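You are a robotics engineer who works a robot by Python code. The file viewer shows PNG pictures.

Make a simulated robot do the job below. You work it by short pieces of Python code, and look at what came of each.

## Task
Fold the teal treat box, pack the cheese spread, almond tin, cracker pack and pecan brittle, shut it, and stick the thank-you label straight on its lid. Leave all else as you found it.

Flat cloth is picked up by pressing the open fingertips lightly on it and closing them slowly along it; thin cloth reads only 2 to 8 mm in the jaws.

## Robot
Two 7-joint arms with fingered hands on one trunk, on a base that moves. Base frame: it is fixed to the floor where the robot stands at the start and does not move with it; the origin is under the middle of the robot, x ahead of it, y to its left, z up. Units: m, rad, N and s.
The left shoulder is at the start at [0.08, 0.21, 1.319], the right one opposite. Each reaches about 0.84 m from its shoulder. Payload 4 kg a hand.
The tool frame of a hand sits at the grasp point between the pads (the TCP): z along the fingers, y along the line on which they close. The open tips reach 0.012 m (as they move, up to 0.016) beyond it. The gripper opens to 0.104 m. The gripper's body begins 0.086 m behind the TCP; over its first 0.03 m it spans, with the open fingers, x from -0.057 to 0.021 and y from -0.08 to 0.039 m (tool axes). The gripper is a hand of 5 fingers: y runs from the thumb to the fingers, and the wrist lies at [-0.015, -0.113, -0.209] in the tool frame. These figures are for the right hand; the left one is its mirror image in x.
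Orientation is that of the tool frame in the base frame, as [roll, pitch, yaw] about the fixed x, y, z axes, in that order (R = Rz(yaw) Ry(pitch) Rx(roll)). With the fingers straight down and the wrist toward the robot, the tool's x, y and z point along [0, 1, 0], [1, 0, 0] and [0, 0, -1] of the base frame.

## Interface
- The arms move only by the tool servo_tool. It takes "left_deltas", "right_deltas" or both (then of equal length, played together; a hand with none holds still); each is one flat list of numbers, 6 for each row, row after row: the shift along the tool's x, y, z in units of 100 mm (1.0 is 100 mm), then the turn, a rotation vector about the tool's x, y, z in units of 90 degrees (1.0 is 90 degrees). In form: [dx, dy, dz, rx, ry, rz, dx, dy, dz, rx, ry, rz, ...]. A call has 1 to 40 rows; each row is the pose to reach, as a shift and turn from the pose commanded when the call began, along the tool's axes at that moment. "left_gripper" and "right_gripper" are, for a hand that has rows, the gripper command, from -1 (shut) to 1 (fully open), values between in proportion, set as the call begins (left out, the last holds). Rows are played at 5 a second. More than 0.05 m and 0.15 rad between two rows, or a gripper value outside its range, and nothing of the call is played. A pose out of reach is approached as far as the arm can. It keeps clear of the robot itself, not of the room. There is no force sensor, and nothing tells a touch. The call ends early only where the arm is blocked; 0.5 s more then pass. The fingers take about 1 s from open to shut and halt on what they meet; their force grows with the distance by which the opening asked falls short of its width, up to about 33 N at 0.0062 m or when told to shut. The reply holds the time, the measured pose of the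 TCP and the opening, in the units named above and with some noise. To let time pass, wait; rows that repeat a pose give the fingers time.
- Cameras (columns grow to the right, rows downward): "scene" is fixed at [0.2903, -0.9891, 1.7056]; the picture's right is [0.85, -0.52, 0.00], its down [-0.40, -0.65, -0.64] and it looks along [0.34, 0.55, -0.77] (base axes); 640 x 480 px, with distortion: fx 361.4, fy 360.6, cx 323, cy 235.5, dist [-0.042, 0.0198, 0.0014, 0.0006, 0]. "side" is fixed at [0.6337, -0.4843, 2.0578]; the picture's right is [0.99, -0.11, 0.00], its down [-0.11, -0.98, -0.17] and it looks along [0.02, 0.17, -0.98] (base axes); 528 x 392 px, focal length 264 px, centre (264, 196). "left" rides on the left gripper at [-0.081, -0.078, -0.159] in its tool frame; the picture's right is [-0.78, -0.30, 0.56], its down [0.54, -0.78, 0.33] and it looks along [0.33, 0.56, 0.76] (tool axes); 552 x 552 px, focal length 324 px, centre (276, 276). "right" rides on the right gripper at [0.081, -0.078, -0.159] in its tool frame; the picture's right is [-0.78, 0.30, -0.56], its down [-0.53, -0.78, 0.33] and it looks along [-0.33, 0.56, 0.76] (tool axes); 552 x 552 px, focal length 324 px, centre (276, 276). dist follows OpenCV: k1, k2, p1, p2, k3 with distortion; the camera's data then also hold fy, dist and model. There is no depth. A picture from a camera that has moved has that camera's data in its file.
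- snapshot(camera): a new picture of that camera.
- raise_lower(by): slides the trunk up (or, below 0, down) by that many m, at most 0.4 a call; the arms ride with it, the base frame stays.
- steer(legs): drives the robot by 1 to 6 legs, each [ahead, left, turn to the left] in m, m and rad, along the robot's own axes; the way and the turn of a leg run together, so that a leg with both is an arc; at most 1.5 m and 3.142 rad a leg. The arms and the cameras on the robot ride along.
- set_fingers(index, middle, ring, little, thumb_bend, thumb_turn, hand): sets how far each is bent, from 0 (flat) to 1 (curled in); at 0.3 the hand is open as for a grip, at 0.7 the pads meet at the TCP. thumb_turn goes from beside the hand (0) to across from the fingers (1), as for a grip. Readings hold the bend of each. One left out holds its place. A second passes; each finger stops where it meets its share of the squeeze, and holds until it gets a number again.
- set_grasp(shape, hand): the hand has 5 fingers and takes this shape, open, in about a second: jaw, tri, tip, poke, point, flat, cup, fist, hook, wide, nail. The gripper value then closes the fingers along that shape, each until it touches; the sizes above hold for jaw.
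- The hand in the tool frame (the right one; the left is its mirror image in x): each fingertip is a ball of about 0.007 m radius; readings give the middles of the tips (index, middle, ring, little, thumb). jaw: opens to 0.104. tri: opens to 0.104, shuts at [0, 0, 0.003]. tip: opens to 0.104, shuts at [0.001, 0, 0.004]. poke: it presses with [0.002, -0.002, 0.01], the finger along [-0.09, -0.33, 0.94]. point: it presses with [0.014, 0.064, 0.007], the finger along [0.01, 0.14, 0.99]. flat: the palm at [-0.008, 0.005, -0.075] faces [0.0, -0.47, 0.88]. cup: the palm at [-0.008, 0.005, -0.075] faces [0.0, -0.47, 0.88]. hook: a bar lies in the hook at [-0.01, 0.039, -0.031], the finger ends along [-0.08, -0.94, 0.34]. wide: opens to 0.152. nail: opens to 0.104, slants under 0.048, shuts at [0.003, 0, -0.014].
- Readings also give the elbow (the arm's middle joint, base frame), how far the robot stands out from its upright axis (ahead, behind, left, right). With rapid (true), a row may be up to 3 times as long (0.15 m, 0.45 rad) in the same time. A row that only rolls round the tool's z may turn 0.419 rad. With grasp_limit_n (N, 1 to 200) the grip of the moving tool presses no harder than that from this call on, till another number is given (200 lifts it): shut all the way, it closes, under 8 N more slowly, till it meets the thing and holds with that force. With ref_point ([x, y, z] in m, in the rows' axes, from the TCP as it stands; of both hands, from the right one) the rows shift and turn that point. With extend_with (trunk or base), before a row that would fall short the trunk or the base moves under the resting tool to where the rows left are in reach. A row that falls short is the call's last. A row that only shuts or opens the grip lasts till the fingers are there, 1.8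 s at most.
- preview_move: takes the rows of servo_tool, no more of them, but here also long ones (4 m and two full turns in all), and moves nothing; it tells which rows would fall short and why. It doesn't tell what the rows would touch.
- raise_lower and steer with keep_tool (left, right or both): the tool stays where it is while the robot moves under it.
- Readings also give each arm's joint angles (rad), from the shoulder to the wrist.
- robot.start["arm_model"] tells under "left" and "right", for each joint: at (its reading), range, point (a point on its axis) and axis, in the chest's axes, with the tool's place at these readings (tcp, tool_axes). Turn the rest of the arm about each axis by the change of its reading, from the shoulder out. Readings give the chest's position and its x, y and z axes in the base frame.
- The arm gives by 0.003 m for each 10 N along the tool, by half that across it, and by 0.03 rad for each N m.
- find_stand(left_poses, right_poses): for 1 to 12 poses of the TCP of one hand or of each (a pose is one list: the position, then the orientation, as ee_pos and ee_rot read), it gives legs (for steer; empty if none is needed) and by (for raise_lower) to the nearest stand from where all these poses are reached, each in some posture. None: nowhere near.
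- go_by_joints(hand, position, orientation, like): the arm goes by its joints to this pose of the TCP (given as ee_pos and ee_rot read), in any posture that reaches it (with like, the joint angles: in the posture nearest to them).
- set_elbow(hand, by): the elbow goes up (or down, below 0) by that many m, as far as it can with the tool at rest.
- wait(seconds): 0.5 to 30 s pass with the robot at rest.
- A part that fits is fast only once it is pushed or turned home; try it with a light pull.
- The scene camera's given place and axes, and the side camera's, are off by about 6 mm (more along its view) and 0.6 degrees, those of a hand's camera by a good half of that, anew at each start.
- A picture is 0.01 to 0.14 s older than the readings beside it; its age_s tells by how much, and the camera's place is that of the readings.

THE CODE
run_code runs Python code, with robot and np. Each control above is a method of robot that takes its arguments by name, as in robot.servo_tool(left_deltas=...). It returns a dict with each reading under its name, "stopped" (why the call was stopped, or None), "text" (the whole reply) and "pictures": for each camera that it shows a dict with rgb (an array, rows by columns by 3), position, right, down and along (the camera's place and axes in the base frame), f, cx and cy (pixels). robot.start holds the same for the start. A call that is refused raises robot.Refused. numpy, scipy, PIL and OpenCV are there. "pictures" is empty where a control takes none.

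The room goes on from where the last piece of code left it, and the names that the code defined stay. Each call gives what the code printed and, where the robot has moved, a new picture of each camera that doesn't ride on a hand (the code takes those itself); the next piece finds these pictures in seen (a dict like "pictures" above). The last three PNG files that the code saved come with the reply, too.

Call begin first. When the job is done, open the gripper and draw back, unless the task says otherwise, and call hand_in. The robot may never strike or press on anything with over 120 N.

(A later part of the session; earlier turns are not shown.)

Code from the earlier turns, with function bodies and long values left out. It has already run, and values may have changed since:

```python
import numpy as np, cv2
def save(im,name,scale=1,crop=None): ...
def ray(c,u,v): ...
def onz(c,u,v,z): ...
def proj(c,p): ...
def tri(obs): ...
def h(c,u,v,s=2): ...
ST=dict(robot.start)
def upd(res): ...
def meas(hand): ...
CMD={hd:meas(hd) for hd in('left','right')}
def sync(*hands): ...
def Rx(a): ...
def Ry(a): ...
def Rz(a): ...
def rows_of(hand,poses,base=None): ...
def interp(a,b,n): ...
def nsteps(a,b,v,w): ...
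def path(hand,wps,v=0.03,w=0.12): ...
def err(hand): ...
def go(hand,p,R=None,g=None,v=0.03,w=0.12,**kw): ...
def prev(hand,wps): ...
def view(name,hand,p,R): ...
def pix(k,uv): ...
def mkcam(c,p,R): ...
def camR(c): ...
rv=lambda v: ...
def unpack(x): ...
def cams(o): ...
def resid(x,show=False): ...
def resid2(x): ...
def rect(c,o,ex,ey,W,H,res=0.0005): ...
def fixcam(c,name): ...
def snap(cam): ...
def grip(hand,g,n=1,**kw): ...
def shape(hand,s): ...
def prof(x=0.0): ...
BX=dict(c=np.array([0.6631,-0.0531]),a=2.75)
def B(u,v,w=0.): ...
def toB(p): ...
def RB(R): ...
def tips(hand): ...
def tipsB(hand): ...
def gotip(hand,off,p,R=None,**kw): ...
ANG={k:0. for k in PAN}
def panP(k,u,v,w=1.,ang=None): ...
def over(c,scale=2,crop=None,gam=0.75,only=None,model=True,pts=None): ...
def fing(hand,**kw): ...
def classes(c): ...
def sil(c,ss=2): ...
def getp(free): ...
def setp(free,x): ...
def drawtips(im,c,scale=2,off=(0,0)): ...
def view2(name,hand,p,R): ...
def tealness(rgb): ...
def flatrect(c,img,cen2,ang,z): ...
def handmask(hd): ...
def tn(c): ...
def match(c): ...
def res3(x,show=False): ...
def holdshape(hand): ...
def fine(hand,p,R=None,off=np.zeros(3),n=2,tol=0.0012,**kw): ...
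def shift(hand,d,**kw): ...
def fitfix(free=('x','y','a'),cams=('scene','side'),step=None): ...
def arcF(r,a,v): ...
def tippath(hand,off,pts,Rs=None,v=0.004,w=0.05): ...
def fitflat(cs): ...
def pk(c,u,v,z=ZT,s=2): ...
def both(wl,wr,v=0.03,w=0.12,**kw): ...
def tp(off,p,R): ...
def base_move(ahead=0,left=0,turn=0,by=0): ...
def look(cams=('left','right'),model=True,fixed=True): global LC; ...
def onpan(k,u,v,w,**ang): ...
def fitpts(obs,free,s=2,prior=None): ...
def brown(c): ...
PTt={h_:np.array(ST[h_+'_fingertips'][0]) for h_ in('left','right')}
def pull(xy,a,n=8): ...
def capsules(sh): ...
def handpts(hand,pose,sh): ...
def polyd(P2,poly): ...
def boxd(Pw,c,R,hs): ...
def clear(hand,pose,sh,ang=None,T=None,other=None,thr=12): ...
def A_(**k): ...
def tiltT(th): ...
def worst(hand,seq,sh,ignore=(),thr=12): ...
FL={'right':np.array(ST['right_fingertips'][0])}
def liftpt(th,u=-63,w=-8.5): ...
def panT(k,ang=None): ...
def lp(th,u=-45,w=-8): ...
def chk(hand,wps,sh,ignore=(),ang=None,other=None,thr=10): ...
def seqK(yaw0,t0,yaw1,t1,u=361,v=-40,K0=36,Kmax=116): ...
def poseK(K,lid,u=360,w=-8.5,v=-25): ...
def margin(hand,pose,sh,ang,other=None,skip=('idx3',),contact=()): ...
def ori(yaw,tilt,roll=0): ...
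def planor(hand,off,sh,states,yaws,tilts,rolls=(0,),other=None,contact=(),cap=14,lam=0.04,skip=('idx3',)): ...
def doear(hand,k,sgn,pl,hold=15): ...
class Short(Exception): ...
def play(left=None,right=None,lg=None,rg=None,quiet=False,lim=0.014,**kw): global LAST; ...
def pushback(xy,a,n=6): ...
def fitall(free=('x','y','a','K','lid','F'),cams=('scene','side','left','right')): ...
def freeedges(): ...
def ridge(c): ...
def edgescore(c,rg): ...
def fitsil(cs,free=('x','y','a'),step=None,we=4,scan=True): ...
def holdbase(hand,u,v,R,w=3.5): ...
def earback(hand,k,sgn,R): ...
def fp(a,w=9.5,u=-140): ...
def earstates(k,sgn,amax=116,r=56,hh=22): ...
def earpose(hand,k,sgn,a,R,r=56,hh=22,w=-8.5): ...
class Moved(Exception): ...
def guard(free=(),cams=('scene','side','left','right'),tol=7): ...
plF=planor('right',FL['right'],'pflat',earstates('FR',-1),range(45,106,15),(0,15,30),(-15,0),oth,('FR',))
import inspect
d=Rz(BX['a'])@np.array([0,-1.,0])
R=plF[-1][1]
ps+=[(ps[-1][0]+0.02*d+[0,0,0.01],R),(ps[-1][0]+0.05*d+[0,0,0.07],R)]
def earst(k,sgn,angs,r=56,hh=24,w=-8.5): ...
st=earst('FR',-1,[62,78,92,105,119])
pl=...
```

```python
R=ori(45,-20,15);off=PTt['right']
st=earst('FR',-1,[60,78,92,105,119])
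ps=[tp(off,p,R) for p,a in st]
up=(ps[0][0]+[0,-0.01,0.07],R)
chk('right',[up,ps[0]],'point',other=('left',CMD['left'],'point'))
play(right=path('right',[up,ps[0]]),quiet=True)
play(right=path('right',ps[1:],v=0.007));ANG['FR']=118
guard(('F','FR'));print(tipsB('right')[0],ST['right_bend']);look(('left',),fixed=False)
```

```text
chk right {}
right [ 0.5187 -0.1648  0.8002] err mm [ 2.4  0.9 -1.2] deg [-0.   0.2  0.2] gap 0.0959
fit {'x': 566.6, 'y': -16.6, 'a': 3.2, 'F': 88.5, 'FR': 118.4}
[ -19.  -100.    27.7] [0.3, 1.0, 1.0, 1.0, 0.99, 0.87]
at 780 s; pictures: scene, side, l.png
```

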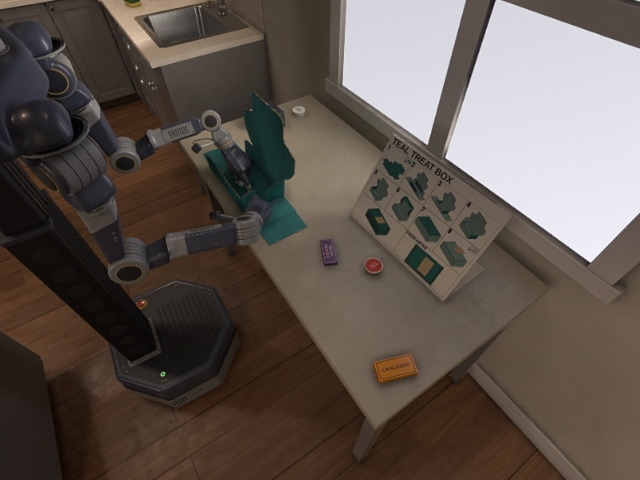

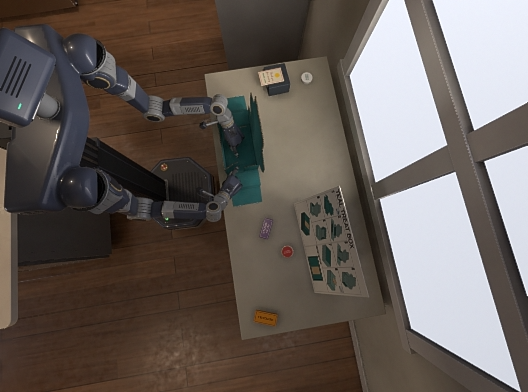

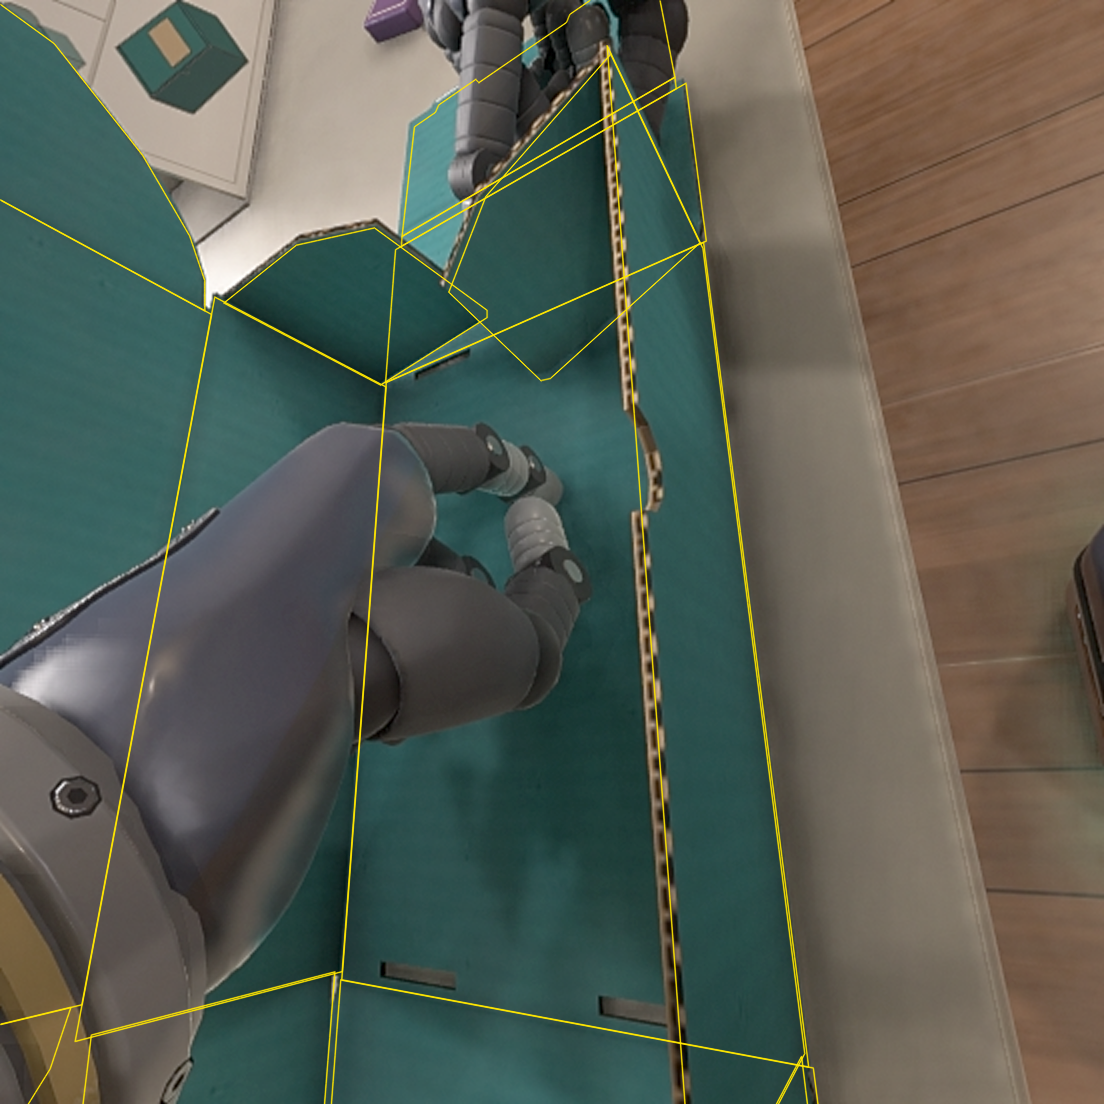

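```python
p=tp(off,earst('FR',-1,[121])[0][0],R)
play(right=path('right',[p],v=0.005),quiet=True);upd(robot.wait(seconds=15))
play(right=path('right',ps[-2::-1]+[up],v=0.01),quiet=True);upd(robot.wait(seconds=1));ANG['FR']=88
guard(('K','lid','F','FR','KR'));look(('left',),fixed=False)
```

```text
fit {'x': 566.7, 'y': -16.4, 'a': 3.3, 'K': 82.7, 'lid': 2.8, 'F': 88.5, 'FR': 91.2, 'KR': 89.1}
at 800 s; pictures: scene, side, l.png
```

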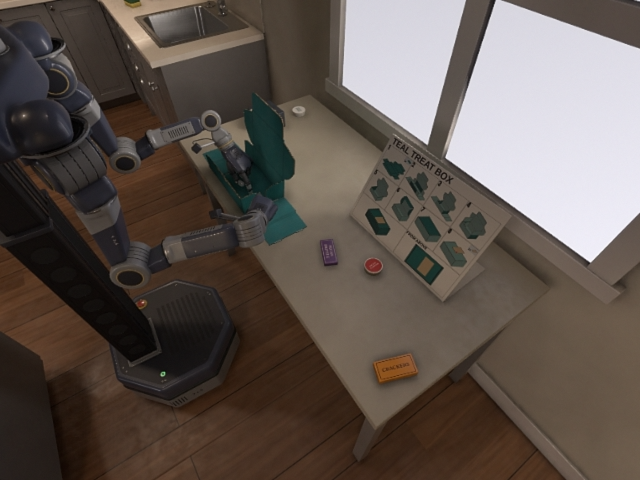

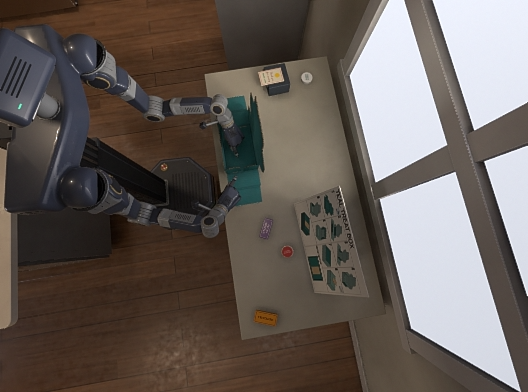

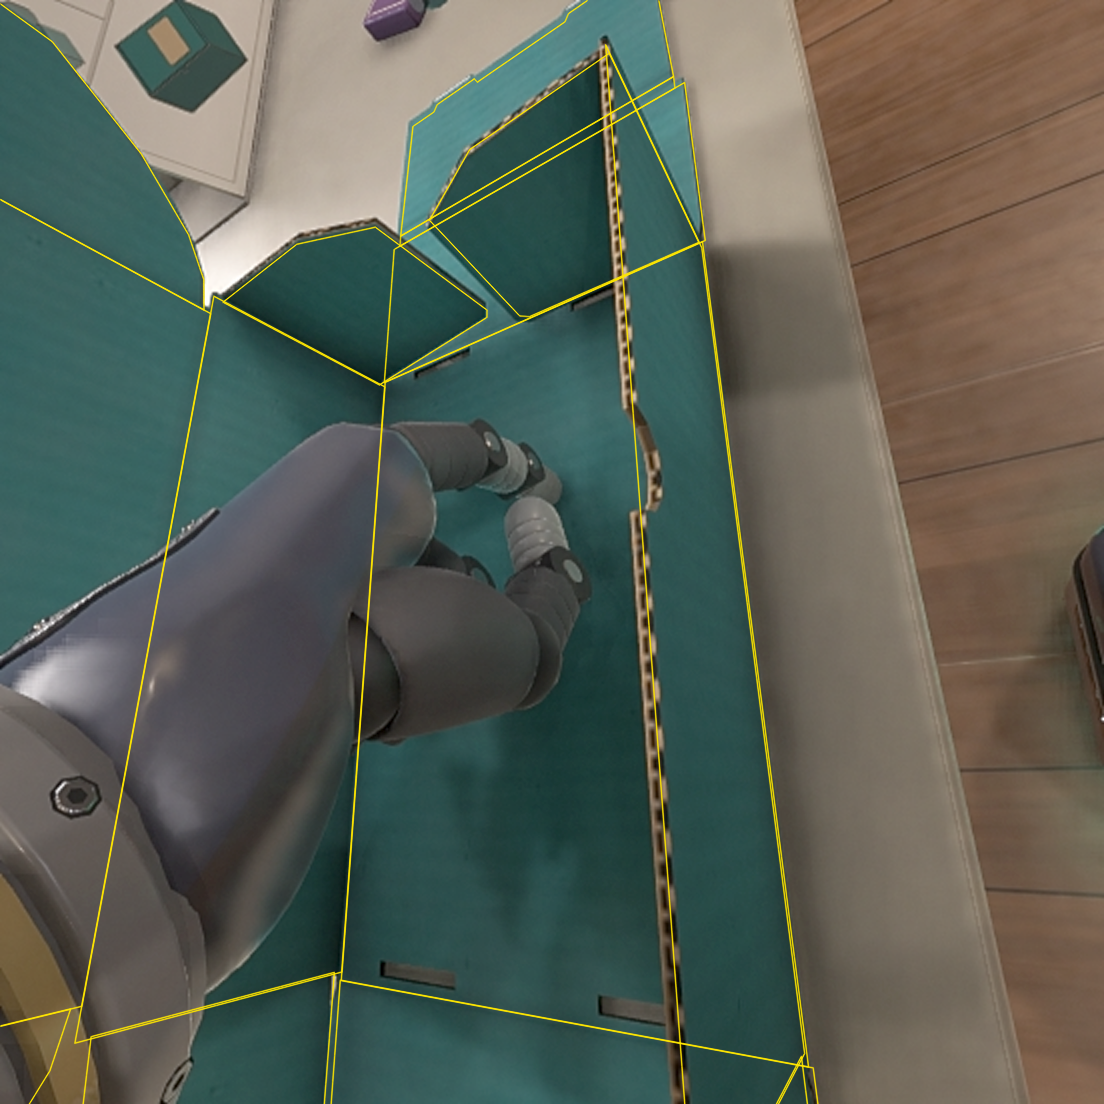

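```python
off=PTt['left']
gotip('left',off,B(-15,-35,20),v=0.008)
wl=[tp(off,B(-25,20,140),CMD['left'][1]),tp(off,B(-40,200,170),ori(-30,0))]
chk('left',wl,'point',('idx3/base',),other=('right',CMD['right'],'point'))
play(left=path('left',wl),quiet=True)
wr=[tp(PTt['right'],B(-30,-170,150),ori(68,6))]
chk('right',wr,'point',other=('left',CMD['left'],'point'));play(right=path('right',wr),quiet=True)
guard(('K','lid','F','FR','KR'))
Rh=ori(68,6);hp=tp(PTt['right'],B(-15,35,3.5),Rh)
print(clear('right',hp,'point'))
st=earst('KL',1,[-12,5,22,40,58,76,90,103,119])
plK=planor('left',PTt['left'],'point',st,range(-180,91,15),(10,0,-10,-20,-30),(-30,-15,0,15,30),other=('right',hp,'point'))
for p,(q,a) in zip(plK,st): print(clear('left',p,'point',a))
```

```text
left [0.5408 0.013  0.825 ] err mm [ 1.   2.8 -1.5] deg [0.  0.1 0.1] gap 0.0961
chk left {}
chk right {}
fit {'x': 566.6, 'y': -15.8, 'a': 2.9, 'K': 82.9, 'lid': 2.2, 'F': 88.6, 'FR': 93.4, 'KR': 89.3}
{'idx3/base': -8, 'idx3/table': -5, 'idx2/base': 6, 'idx2/table': 9}
[((-30, 10, -30), 3), ((-45, -10, -30), 6), ((-45, -10, -30), 9), ((-45, -10, -30), 12), ((-30, -10, -30), 12), ((-15, 0, -30), 12), ((0, 10, -30), 12), ((0, 10, -30), 10), ((15, 10, -30), 11)]
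{'idx3/KL': 2, 'th3/KL': 4, 'idx1/KL': 5, 'idx2/KL': 6}
{'idx3/KL': 2, 'idx1/KL': 6, 'idx2/KL': 6, 'th3/KL': 8}
{'idx3/KL': 2, 'idx2/KL': 8, 'th3/KL': 10, 'idx1/KL': 12}
{'idx3/KL': 2, 'idx2/KL': 8}
{'idx3/KL': 2, 'idx2/KL': 9}
{'idx3/KL': 2, 'idx2/KL': 9}
{'idx3/KL': 2, 'idx2/KL': 9}
{'idx3/KL': 1, 'idx2/KL': 7}
{'idx3/KL': 1, 'idx2/KL': 7}
at 806 s; pictures: scene, side
```

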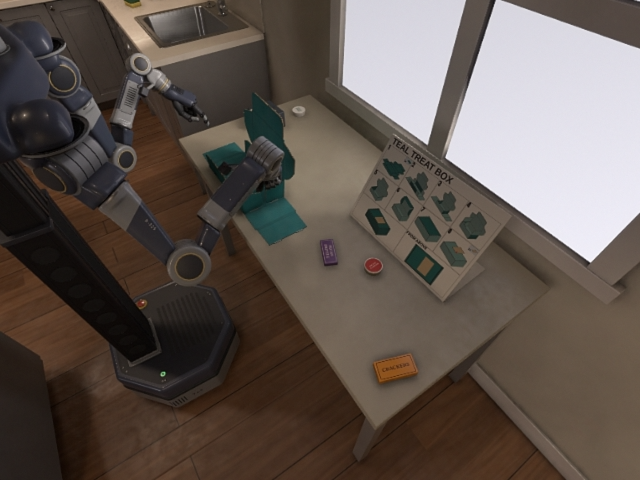

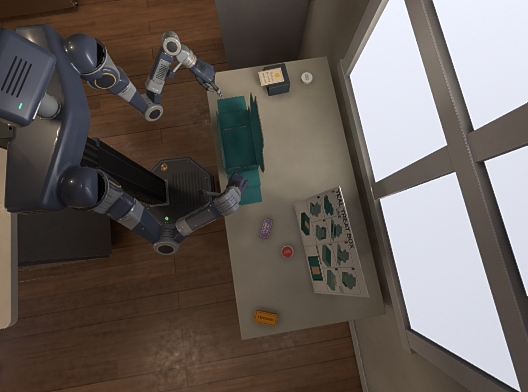

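```python
base_move(0,0.06,0,0)
guard(('K','lid','F'))
holdbase('right',-15,35,Rh)
guard(('K','lid','F'))
st=earst('KL',1,[-12,5,22,40,58,76,90,103,119],hh=22)
plK=planor('left',PTt['left'],'point',st,range(-90,31,15),(20,10,0,-10,-20,-30),(-45,-30,-15,0),other=('right',CMD['right'],'point'))
dv=Rz(BX['a'])@np.array([0,1.,0]);du=Rz(BX['a'])@np.array([1.,0,0])
R0=plK[0][1]
ap=[(plK[0][0]+0.05*dv-0.03*du+[0,0,0.11],R0),(plK[0][0]+0.04*dv+0.005*du+[0,0,0.02],R0),plK[0]]
chk('left',ap,'point',other=('right',CMD['right'],'point'))
print(prev('left',ap+plK[1:])['text'])
```

```text
base [0.0739, -0.0131, -0.006] [0.0758, -0.012, 1.2686]
fit {'x': 566.3, 'y': -16.1, 'a': 2.9, 'K': 83.3, 'lid': 1.6, 'F': 88.5}
chk right {}
right [ 0.5424 -0.0455  0.8142] err mm [-0.  -0.1  5.1] deg [ 0.7 -0.1  0.4] gap 0.0959
fit {'x': 565.9, 'y': -14.6, 'a': 3.0, 'K': 83.4, 'lid': 1.0, 'F': 88.3}
[((-15, 10, -45), 6), ((-30, 0, -45), 6), ((-30, 10, -45), 8), ((-30, 10, -45), 13), ((-30, 10, -45), 14), ((-15, 10, -45), 14), ((0, 10, -45), 15), ((0, 10, -45), 13), ((0, 10, -45), 10)]
chk left {'th3/KL': -3}
every row is in reach
left fingertips at the last pose, as now bent (base frame): [[0.587, 0.087, 0.828], [0.526, 0.149, 0.859], [0.523, 0.164, 0.853], [0.523, 0.175, 0.847], [0.561, 0.106, 0.853]]
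every row is in reach
left fingertips at the last pose, as now bent (base frame): [[0.587, 0.087, 0.828], [0.526, 0.149, 0.859], [0.523, 0.164, 0.853], [0.523, 0.175, 0.847], [0.561, 0.106, 0.853]]
at 813 s; pictures: scene, side
```

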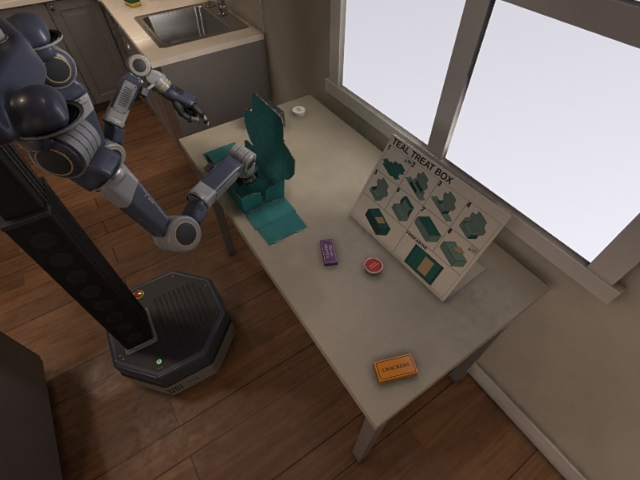

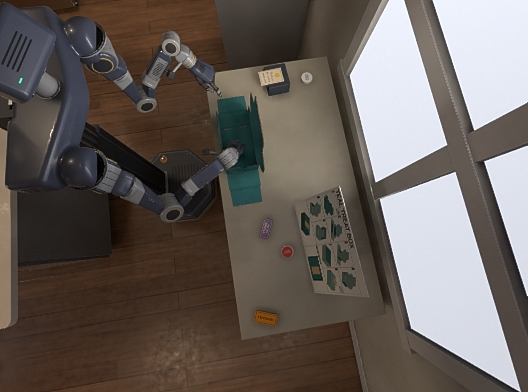

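```python
for p in ap: print(clear('left',p,'point'))
st=[(onpan('KL',99,117+56,-13),A_(KL=0))]+earst('KL',1,[5,22,40,58,76,90,103,119],hh=22)
plK=planor('left',PTt['left'],'point',st,range(-90,31,15),(20,10,0,-10,-20,-30),(-45,-30,-15,0),other=('right',CMD['right'],'point'))
R0=plK[0][1]
ap=[(plK[0][0]+0.06*dv-0.03*du+[0,0,0.11],R0),(plK[0][0]+0.04*dv+0.003*du+[0,0,0.01],R0),plK[0]]
chk('left',ap,'point',other=('right',CMD['right'],'point'))
for p in ap: print(clear('left',p,'point'))
```

```text
{}
{}
{'th3/KL': -3, 'lit2/IL': 11, 'lit1/table': 11}
[((-45, -10, -30), 5), ((-45, -10, -30), 6), ((-45, -10, -30), 9), ((-45, -10, -30), 12), ((-30, -10, -30), 12), ((-15, 0, -30), 12), ((0, 10, -45), 15), ((0, 10, -45), 13), ((0, 10, -45), 10)]
chk left {'th3/KL': 5, 'idx3/KL': 7, 'idx1/KL': 9, 'idx2/KL': 10}
{}
{}
{'th3/KL': 5, 'idx3/KL': 7, 'idx1/KL': 9, 'idx2/KL': 10, 'ring2/IL': 12}
at 813 s; pictures: none, as the robot has not moved
```

```python
play(left=path('left',ap[:2]),quiet=True);play(left=path('left',ap[2:],v=0.008))
guard(('K','lid','KL'))
play(left=path('left',plK[1:3],v=0.007,w=0.08),quiet=True);ANG['KL']=22;guard(('K','lid','KL'))
play(left=path('left',plK[3:5],v=0.007,w=0.08),quiet=True);ANG['KL']=58;guard(('K','lid','KL'));look(('right',))
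```

```text
left [0.6089 0.2132 0.8034] err mm [ 0.4  3.7 -1.4] deg [-0.1 -0.1  0.1] gap 0.0961
fit {'x': 564.7, 'y': -15.5, 'a': 2.8, 'K': 82.3, 'lid': 2.9, 'KL': 1.4}
fit {'x': 564.9, 'y': -15.2, 'a': 2.8, 'K': 84.1, 'lid': 2.9, 'KL': 19.1}
fit {'x': 565.2, 'y': -14.4, 'a': 2.5, 'K': 86.9, 'lid': -0.0, 'KL': 51.9}
at 820 s; pictures: scene, side, r.png, s.png
```

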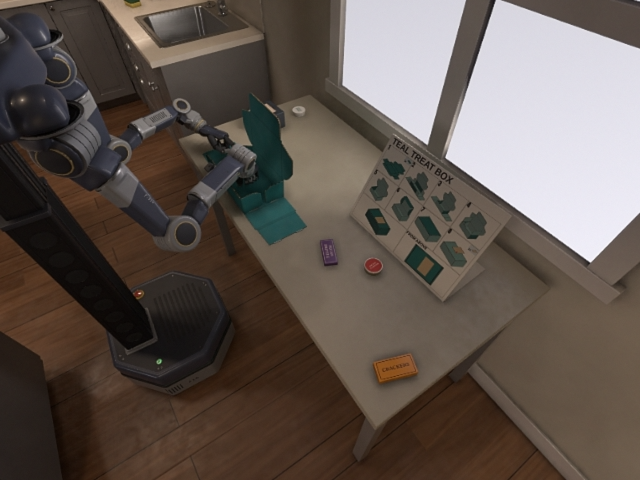

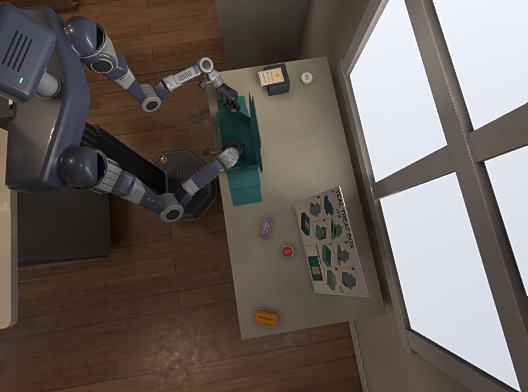

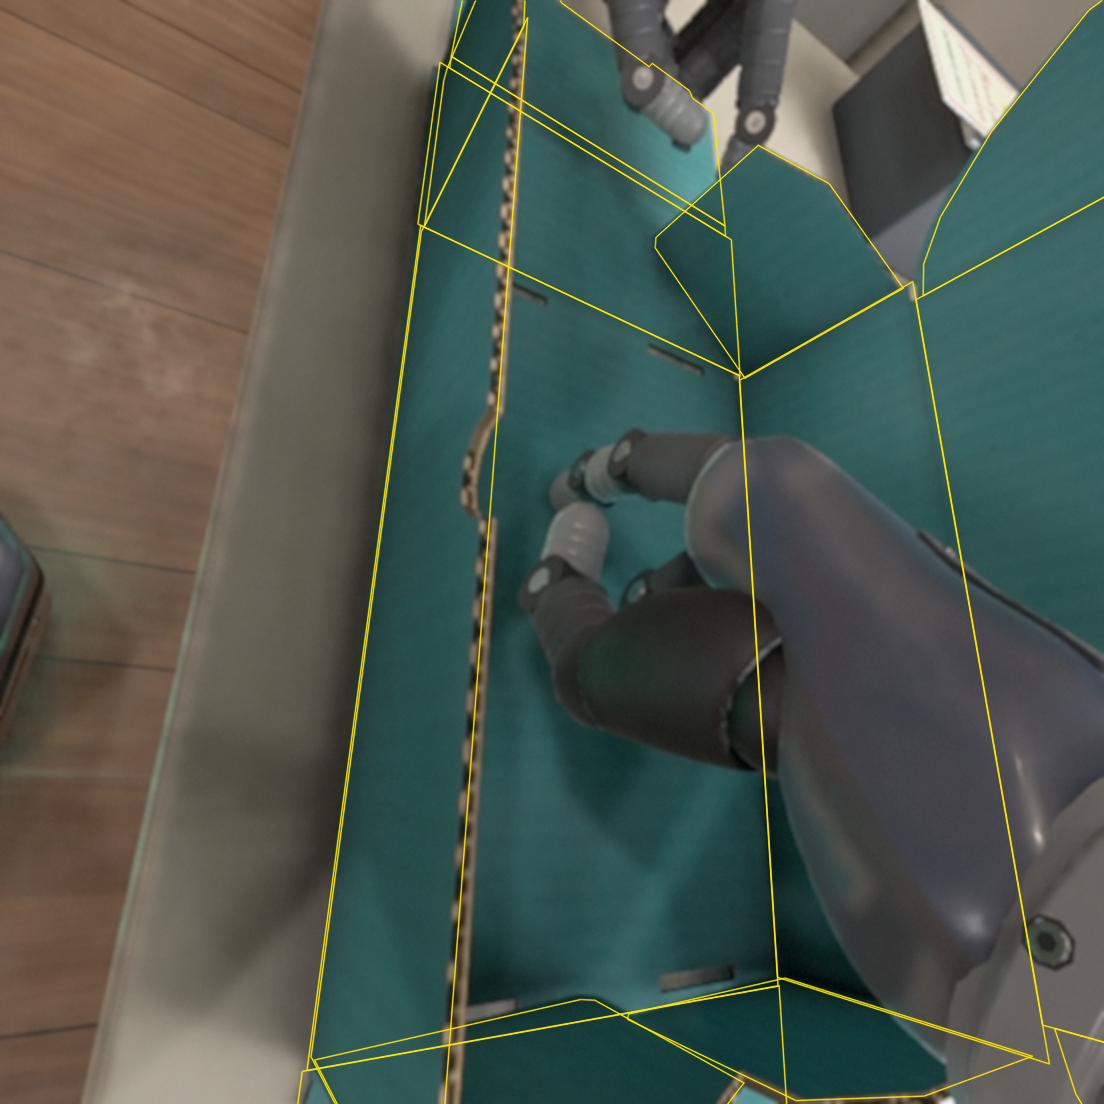

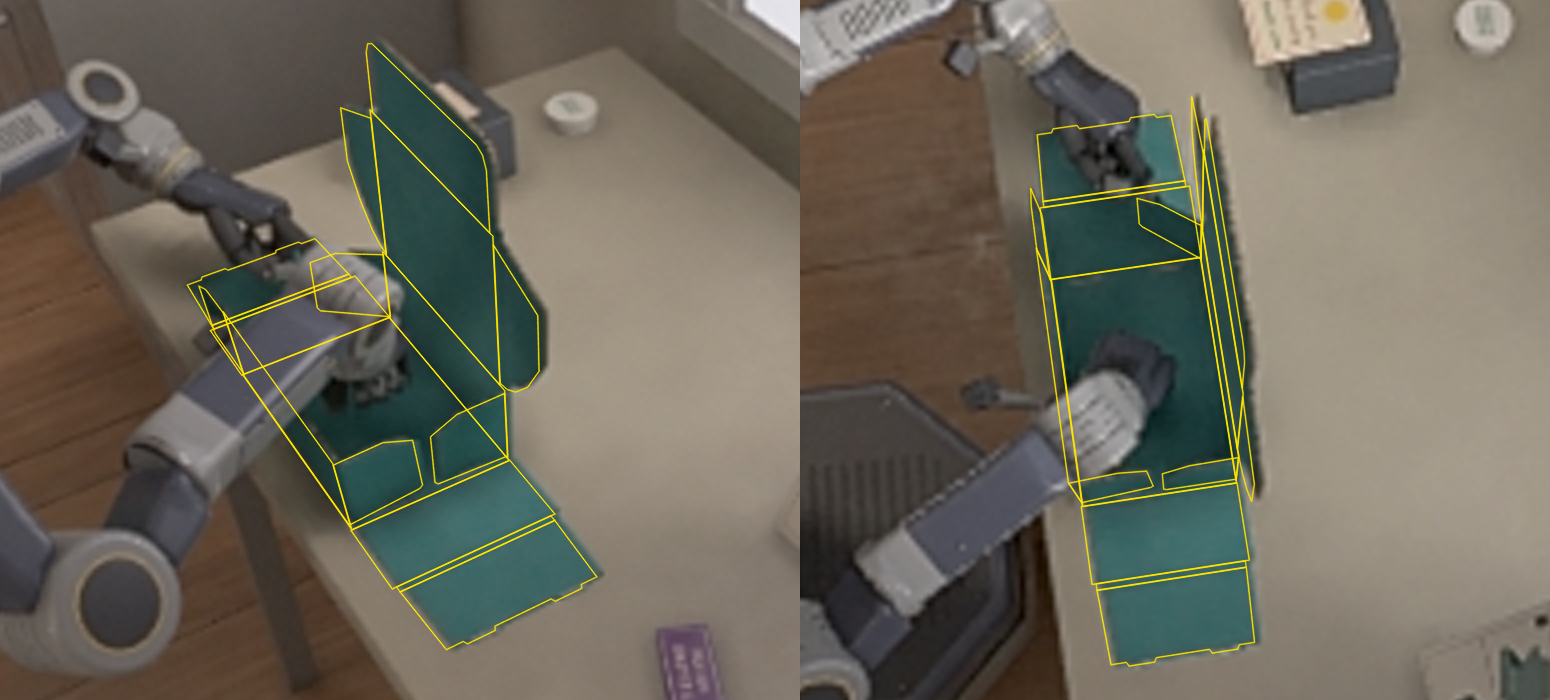

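```python
off=PTt['left']
def ep(hand,k,sgn,a,R,**kw): return tp(PTt[hand],earst(k,sgn,[a],**kw)[0][0],R)
for a,i in((76,5),(92,6),(106,7),(121,8)):
    play(left=path('left',[ep('left','KL',1,a,plK[i][1],hh=22)],v=0.007,w=0.08),quiet=True);ANG['KL']=a-4;guard(('K','lid','KL'))
print(tipsB('left')[0]);look(('right',),fixed=False)
```

```text
fit {'x': 567.0, 'y': -16.7, 'a': 2.9, 'K': 86.0, 'lid': 2.4, 'KL': 69.6}
fit {'x': 567.2, 'y': -16.3, 'a': 2.8, 'K': 84.4, 'lid': 1.3, 'KL': 89.8}
fit {'x': 566.9, 'y': -16.0, 'a': 2.8, 'K': 83.6, 'lid': 3.0, 'KL': 106.5}
fit {'x': 566.8, 'y': -15.9, 'a': 2.8, 'K': 83.9, 'lid': 1.5, 'KL': 122.7}
[27.  99.2 29. ]
at 825 s; pictures: scene, side, r.png
```

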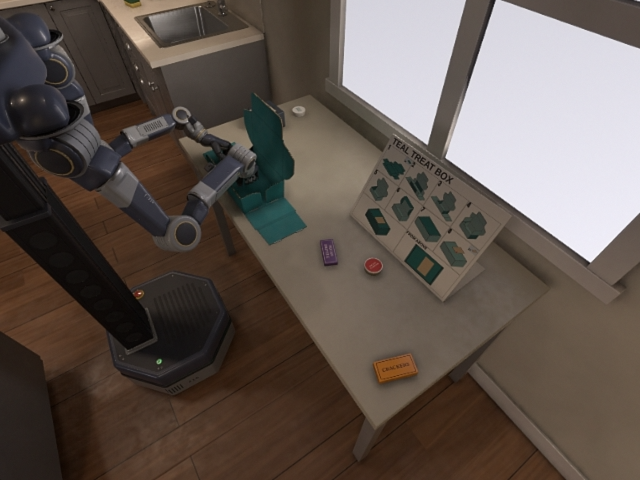

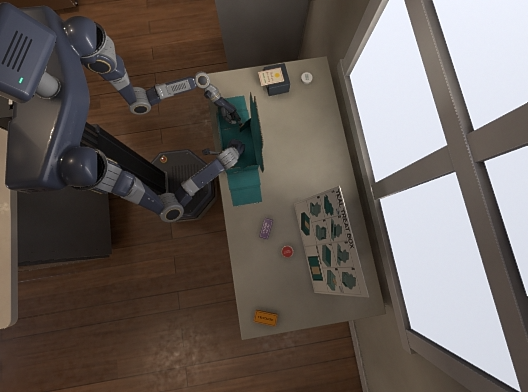

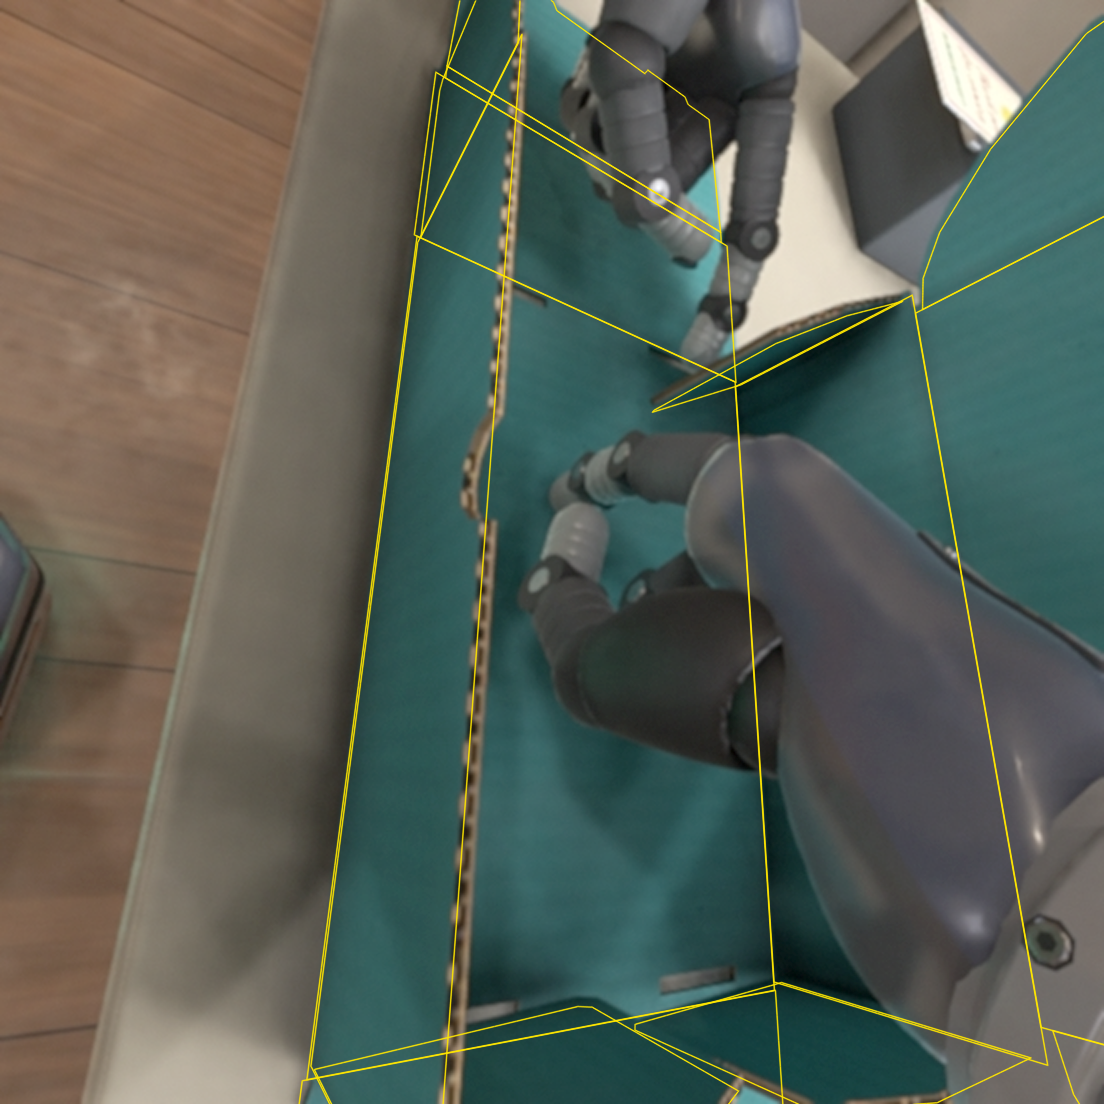

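```python
upd(robot.wait(seconds=12))
R=plK[8][1]
ps=[ep('left','KL',1,a,R,hh=22) for a in(105,90,72)]
ps+=[(ps[-1][0]+0.03*dv+[0,0,0.02],R),(ps[-1][0]+0.05*dv+[0,0,0.11],R)]
chk('left',ps,'point',ang=A_(KL=88),ignore=('idx3/KL','idx2/KL'))
play(left=path('left',ps,v=0.01),quiet=True);ANG['KL']=90;upd(robot.wait(seconds=0.5));guard(('K','lid','KL','F'))
st=[(onpan('FL',-98,117+56,-13),A_(FL=0))]+earst('FL',1,[5,22,40,58,76,90,103,119],hh=22)
plF=planor('left',PTt['left'],'point',st,range(-90,46,15),(10,0,-10,-20,-30,-40),(-45,-30,-15,0,15),other=('right',CMD['right'],'point'))
R0=plF[0][1]
ap=[(plF[0][0]+0.03*dv-0.03*du+[0,0,0.11],R0),(plF[0][0]+0.01*dv-0.02*du+[0,0,0.01],R0),plF[0]]
chk('left',ap,'point',other=('right',CMD['right'],'point'))
print(prev('left',ap+plF[1:])['text'])
```

```text
chk left {'th3/KL': 2, 'idx1/KL': 5}
fit {'x': 566.5, 'y': -15.6, 'a': 3.1, 'K': 83.2, 'lid': 0.9, 'KL': 95.7, 'F': 88.6}
[((45, -30, -30), 15), ((45, -30, -30), 13), ((45, -20, -30), 12), ((30, -10, -30), 11), ((15, -10, -30), 12), ((0, -10, -30), 12), ((-15, -10, -30), 12), ((-30, -10, -30), 12), ((-45, -10, -30), 12)]
chk left {'idx3/FL': 6}
left hand would fall short: row 1 (row 1: the arm would meet the robot's body; short by 0.029 m and 0.297 rad; another posture of the arm reaches the last pose; with extend_with the robot looks for a place from which the rows are in reach)
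left fingertips at the last pose, as now bent (base frame): [[0.539, 0.084, 0.823], [0.509, 0.167, 0.849], [0.517, 0.182, 0.846], [0.525, 0.191, 0.844], [0.518, 0.113, 0.843]]
left hand would fall short: row 1 (row 1: the arm would meet the robot's body; short by 0.029 m and 0.297 rad; another posture of the arm reaches the last pose; with extend_with the robot looks for a place from which the rows are in reach)
left fingertips at the last pose, as now bent (base frame): [[0.539, 0.084, 0.823], [0.509, 0.167, 0.849], [0.517, 0.182, 0.846], [0.525, 0.191, 0.844], [0.518, 0.113, 0.843]]
at 842 s; pictures: scene, side
```

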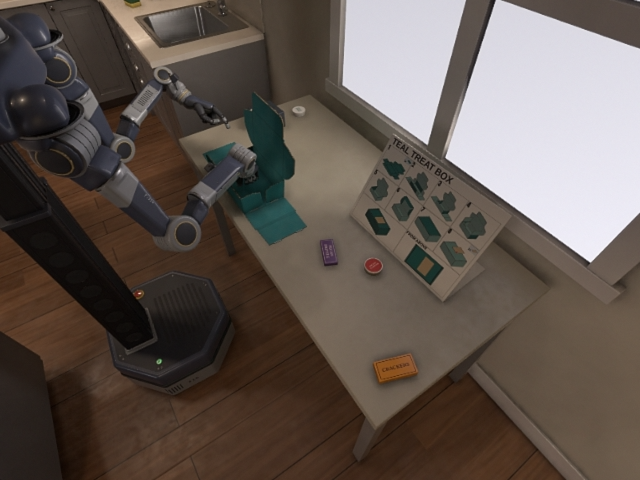

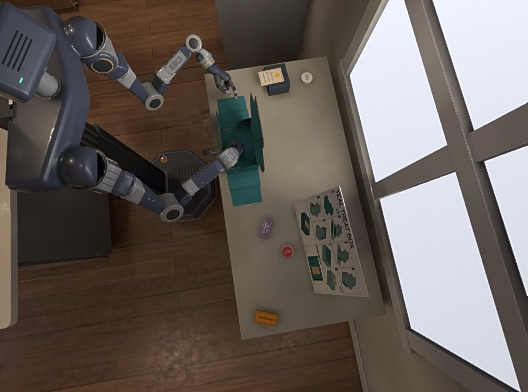

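```python
plF=planor('left',PTt['left'],'point',st,range(-90,-14,15),(10,0,-10,-20,-30,-40),(-45,-30,-15,0,15,30),other=('right',CMD['right'],'point'))
R0=plF[0][1]
ap=[(plF[0][0]+0.03*dv-0.02*du+[0,0,0.11],R0),(plF[0][0]+0.01*dv-0.015*du+[0,0,0.01],R0),plF[0]]
chk('left',ap,'point',other=('right',CMD['right'],'point'))
_=prev('left',ap+plF[1:])
```

```text
[((-15, -40, 0), 13), ((-15, -40, 0), 9), ((-15, -30, 0), 7), ((-15, -30, 0), 7), ((-15, -20, -15), 8), ((-15, -10, -30), 11), ((-15, -10, -30), 12), ((-30, -10, -30), 12), ((-45, -10, -30), 12)]
chk left {'idx3/FL': 5, 'idx2/FL': 9}
every row is in reach
left fingertips at the last pose, as now bent (base frame): [[0.539, 0.084, 0.823], [0.509, 0.167, 0.849], [0.517, 0.182, 0.846], [0.525, 0.191, 0.844], [0.518, 0.113, 0.843]]
at 842 s; pictures: scene, side
```

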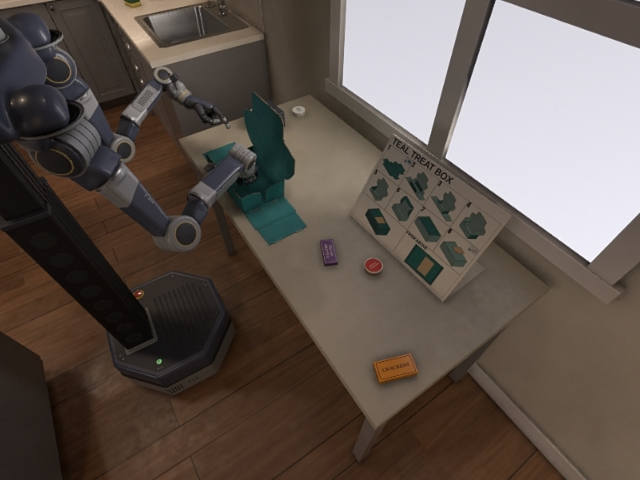

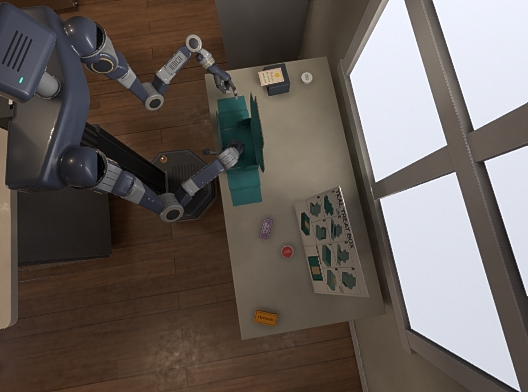

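```python
play(left=path('left',ap[:2]),quiet=True);play(left=path('left',ap[2:],v=0.008))
guard(('F','FL'))
for a,i in((5,1),(22,2),(40,3),(58,4)):
    play(left=path('left',[ep('left','FL',1,a,plF[i][1],hh=22)],v=0.007,w=0.08),quiet=True);ANG['FL']=a-2
    if a>5: guard(('F','FL'))
look(('right',))
```

```text
left [0.4245 0.1759 0.7817] err mm [ 2.3  0.2 -0.3] deg [-0.1  0.1 -0. ] gap 0.0961
fit {'x': 566.5, 'y': -15.6, 'a': 3.2, 'F': 88.6, 'FL': 1.3}
fit {'x': 563.5, 'y': -14.4, 'a': 3.1, 'F': 91.5, 'FL': 25.5}
fit {'x': 563.5, 'y': -14.4, 'a': 3.1, 'F': 91.4, 'FL': 42.9}
fit {'x': 563.5, 'y': -15.2, 'a': 3.1, 'F': 91.6, 'FL': 57.1}
at 851 s; pictures: scene, side, r.png, s.png
```

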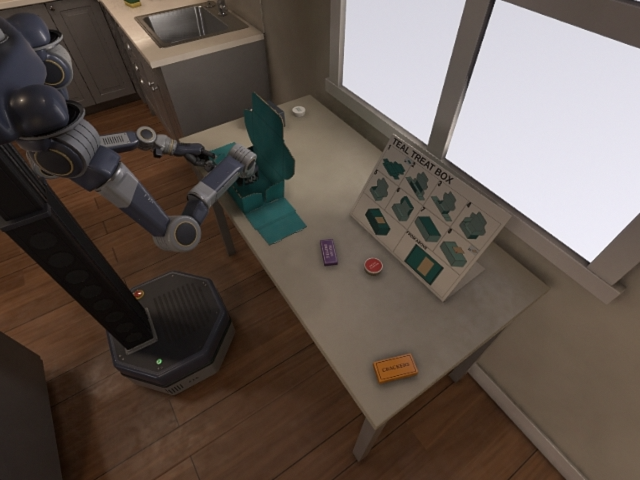

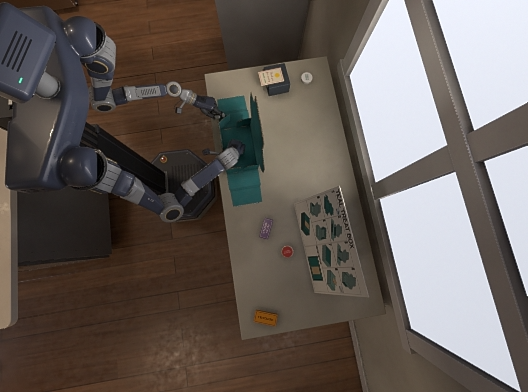

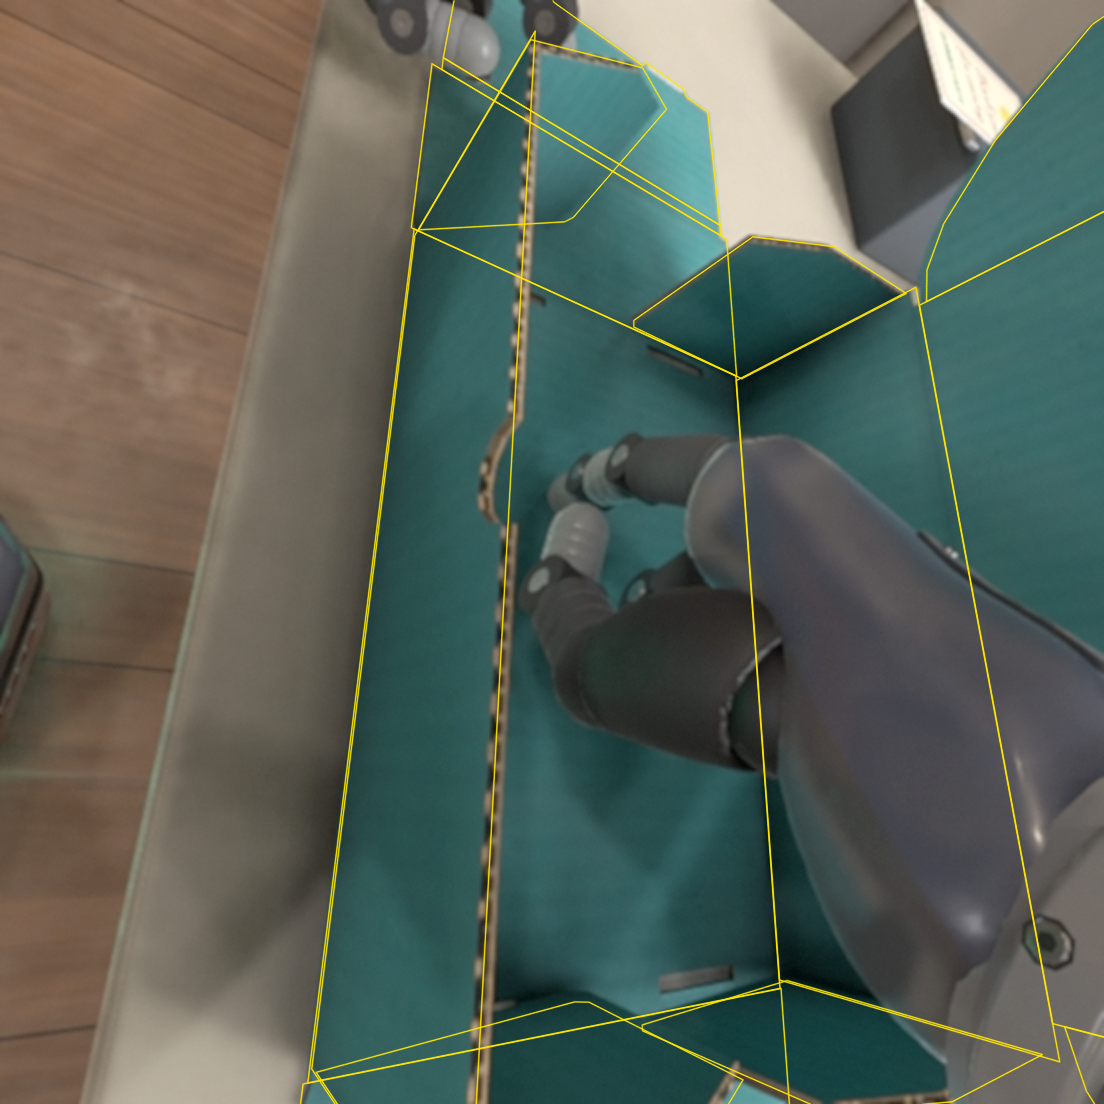

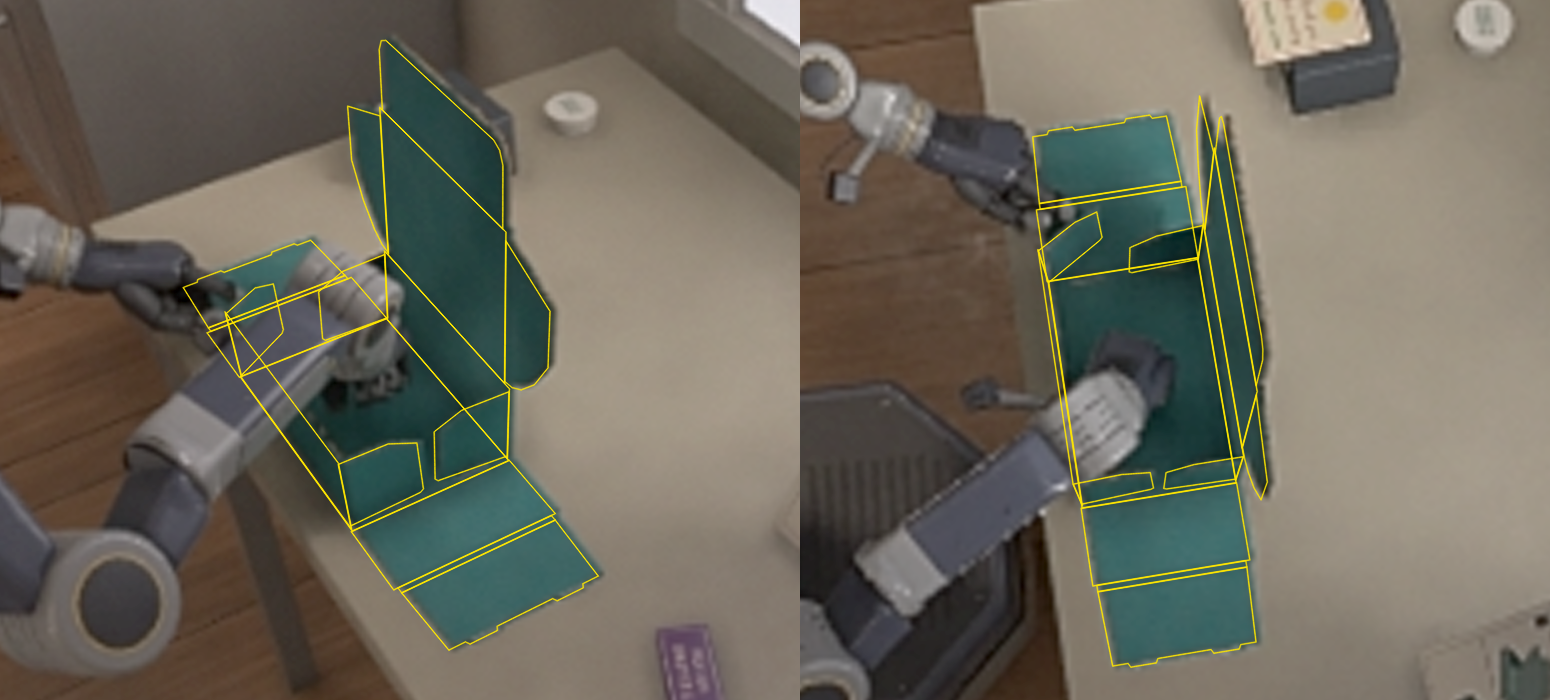

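```python
for a,i in((76,5),(90,6),(104,7),(117,8)):
    play(left=path('left',[ep('left','FL',1,a,plF[i][1],hh=22)],v=0.007,w=0.08),quiet=True);ANG['FL']=a-2;guard(('F','FL'))
print(tipsB('left')[0]);look(('right',),fixed=False)
```

```text
fit {'x': 563.5, 'y': -14.7, 'a': 2.9, 'F': 91.4, 'FL': 83.1}
fit {'x': 563.6, 'y': -14.8, 'a': 2.9, 'F': 91.4, 'FL': 91.8}
fit {'x': 563.5, 'y': -16.1, 'a': 2.9, 'F': 91.3, 'FL': 104.7}
fit {'x': 563.6, 'y': -14.3, 'a': 3.0, 'F': 91.1, 'FL': 118.5}
[-20.4 100.1  20.5]
at 855 s; pictures: scene, side, r.png
```

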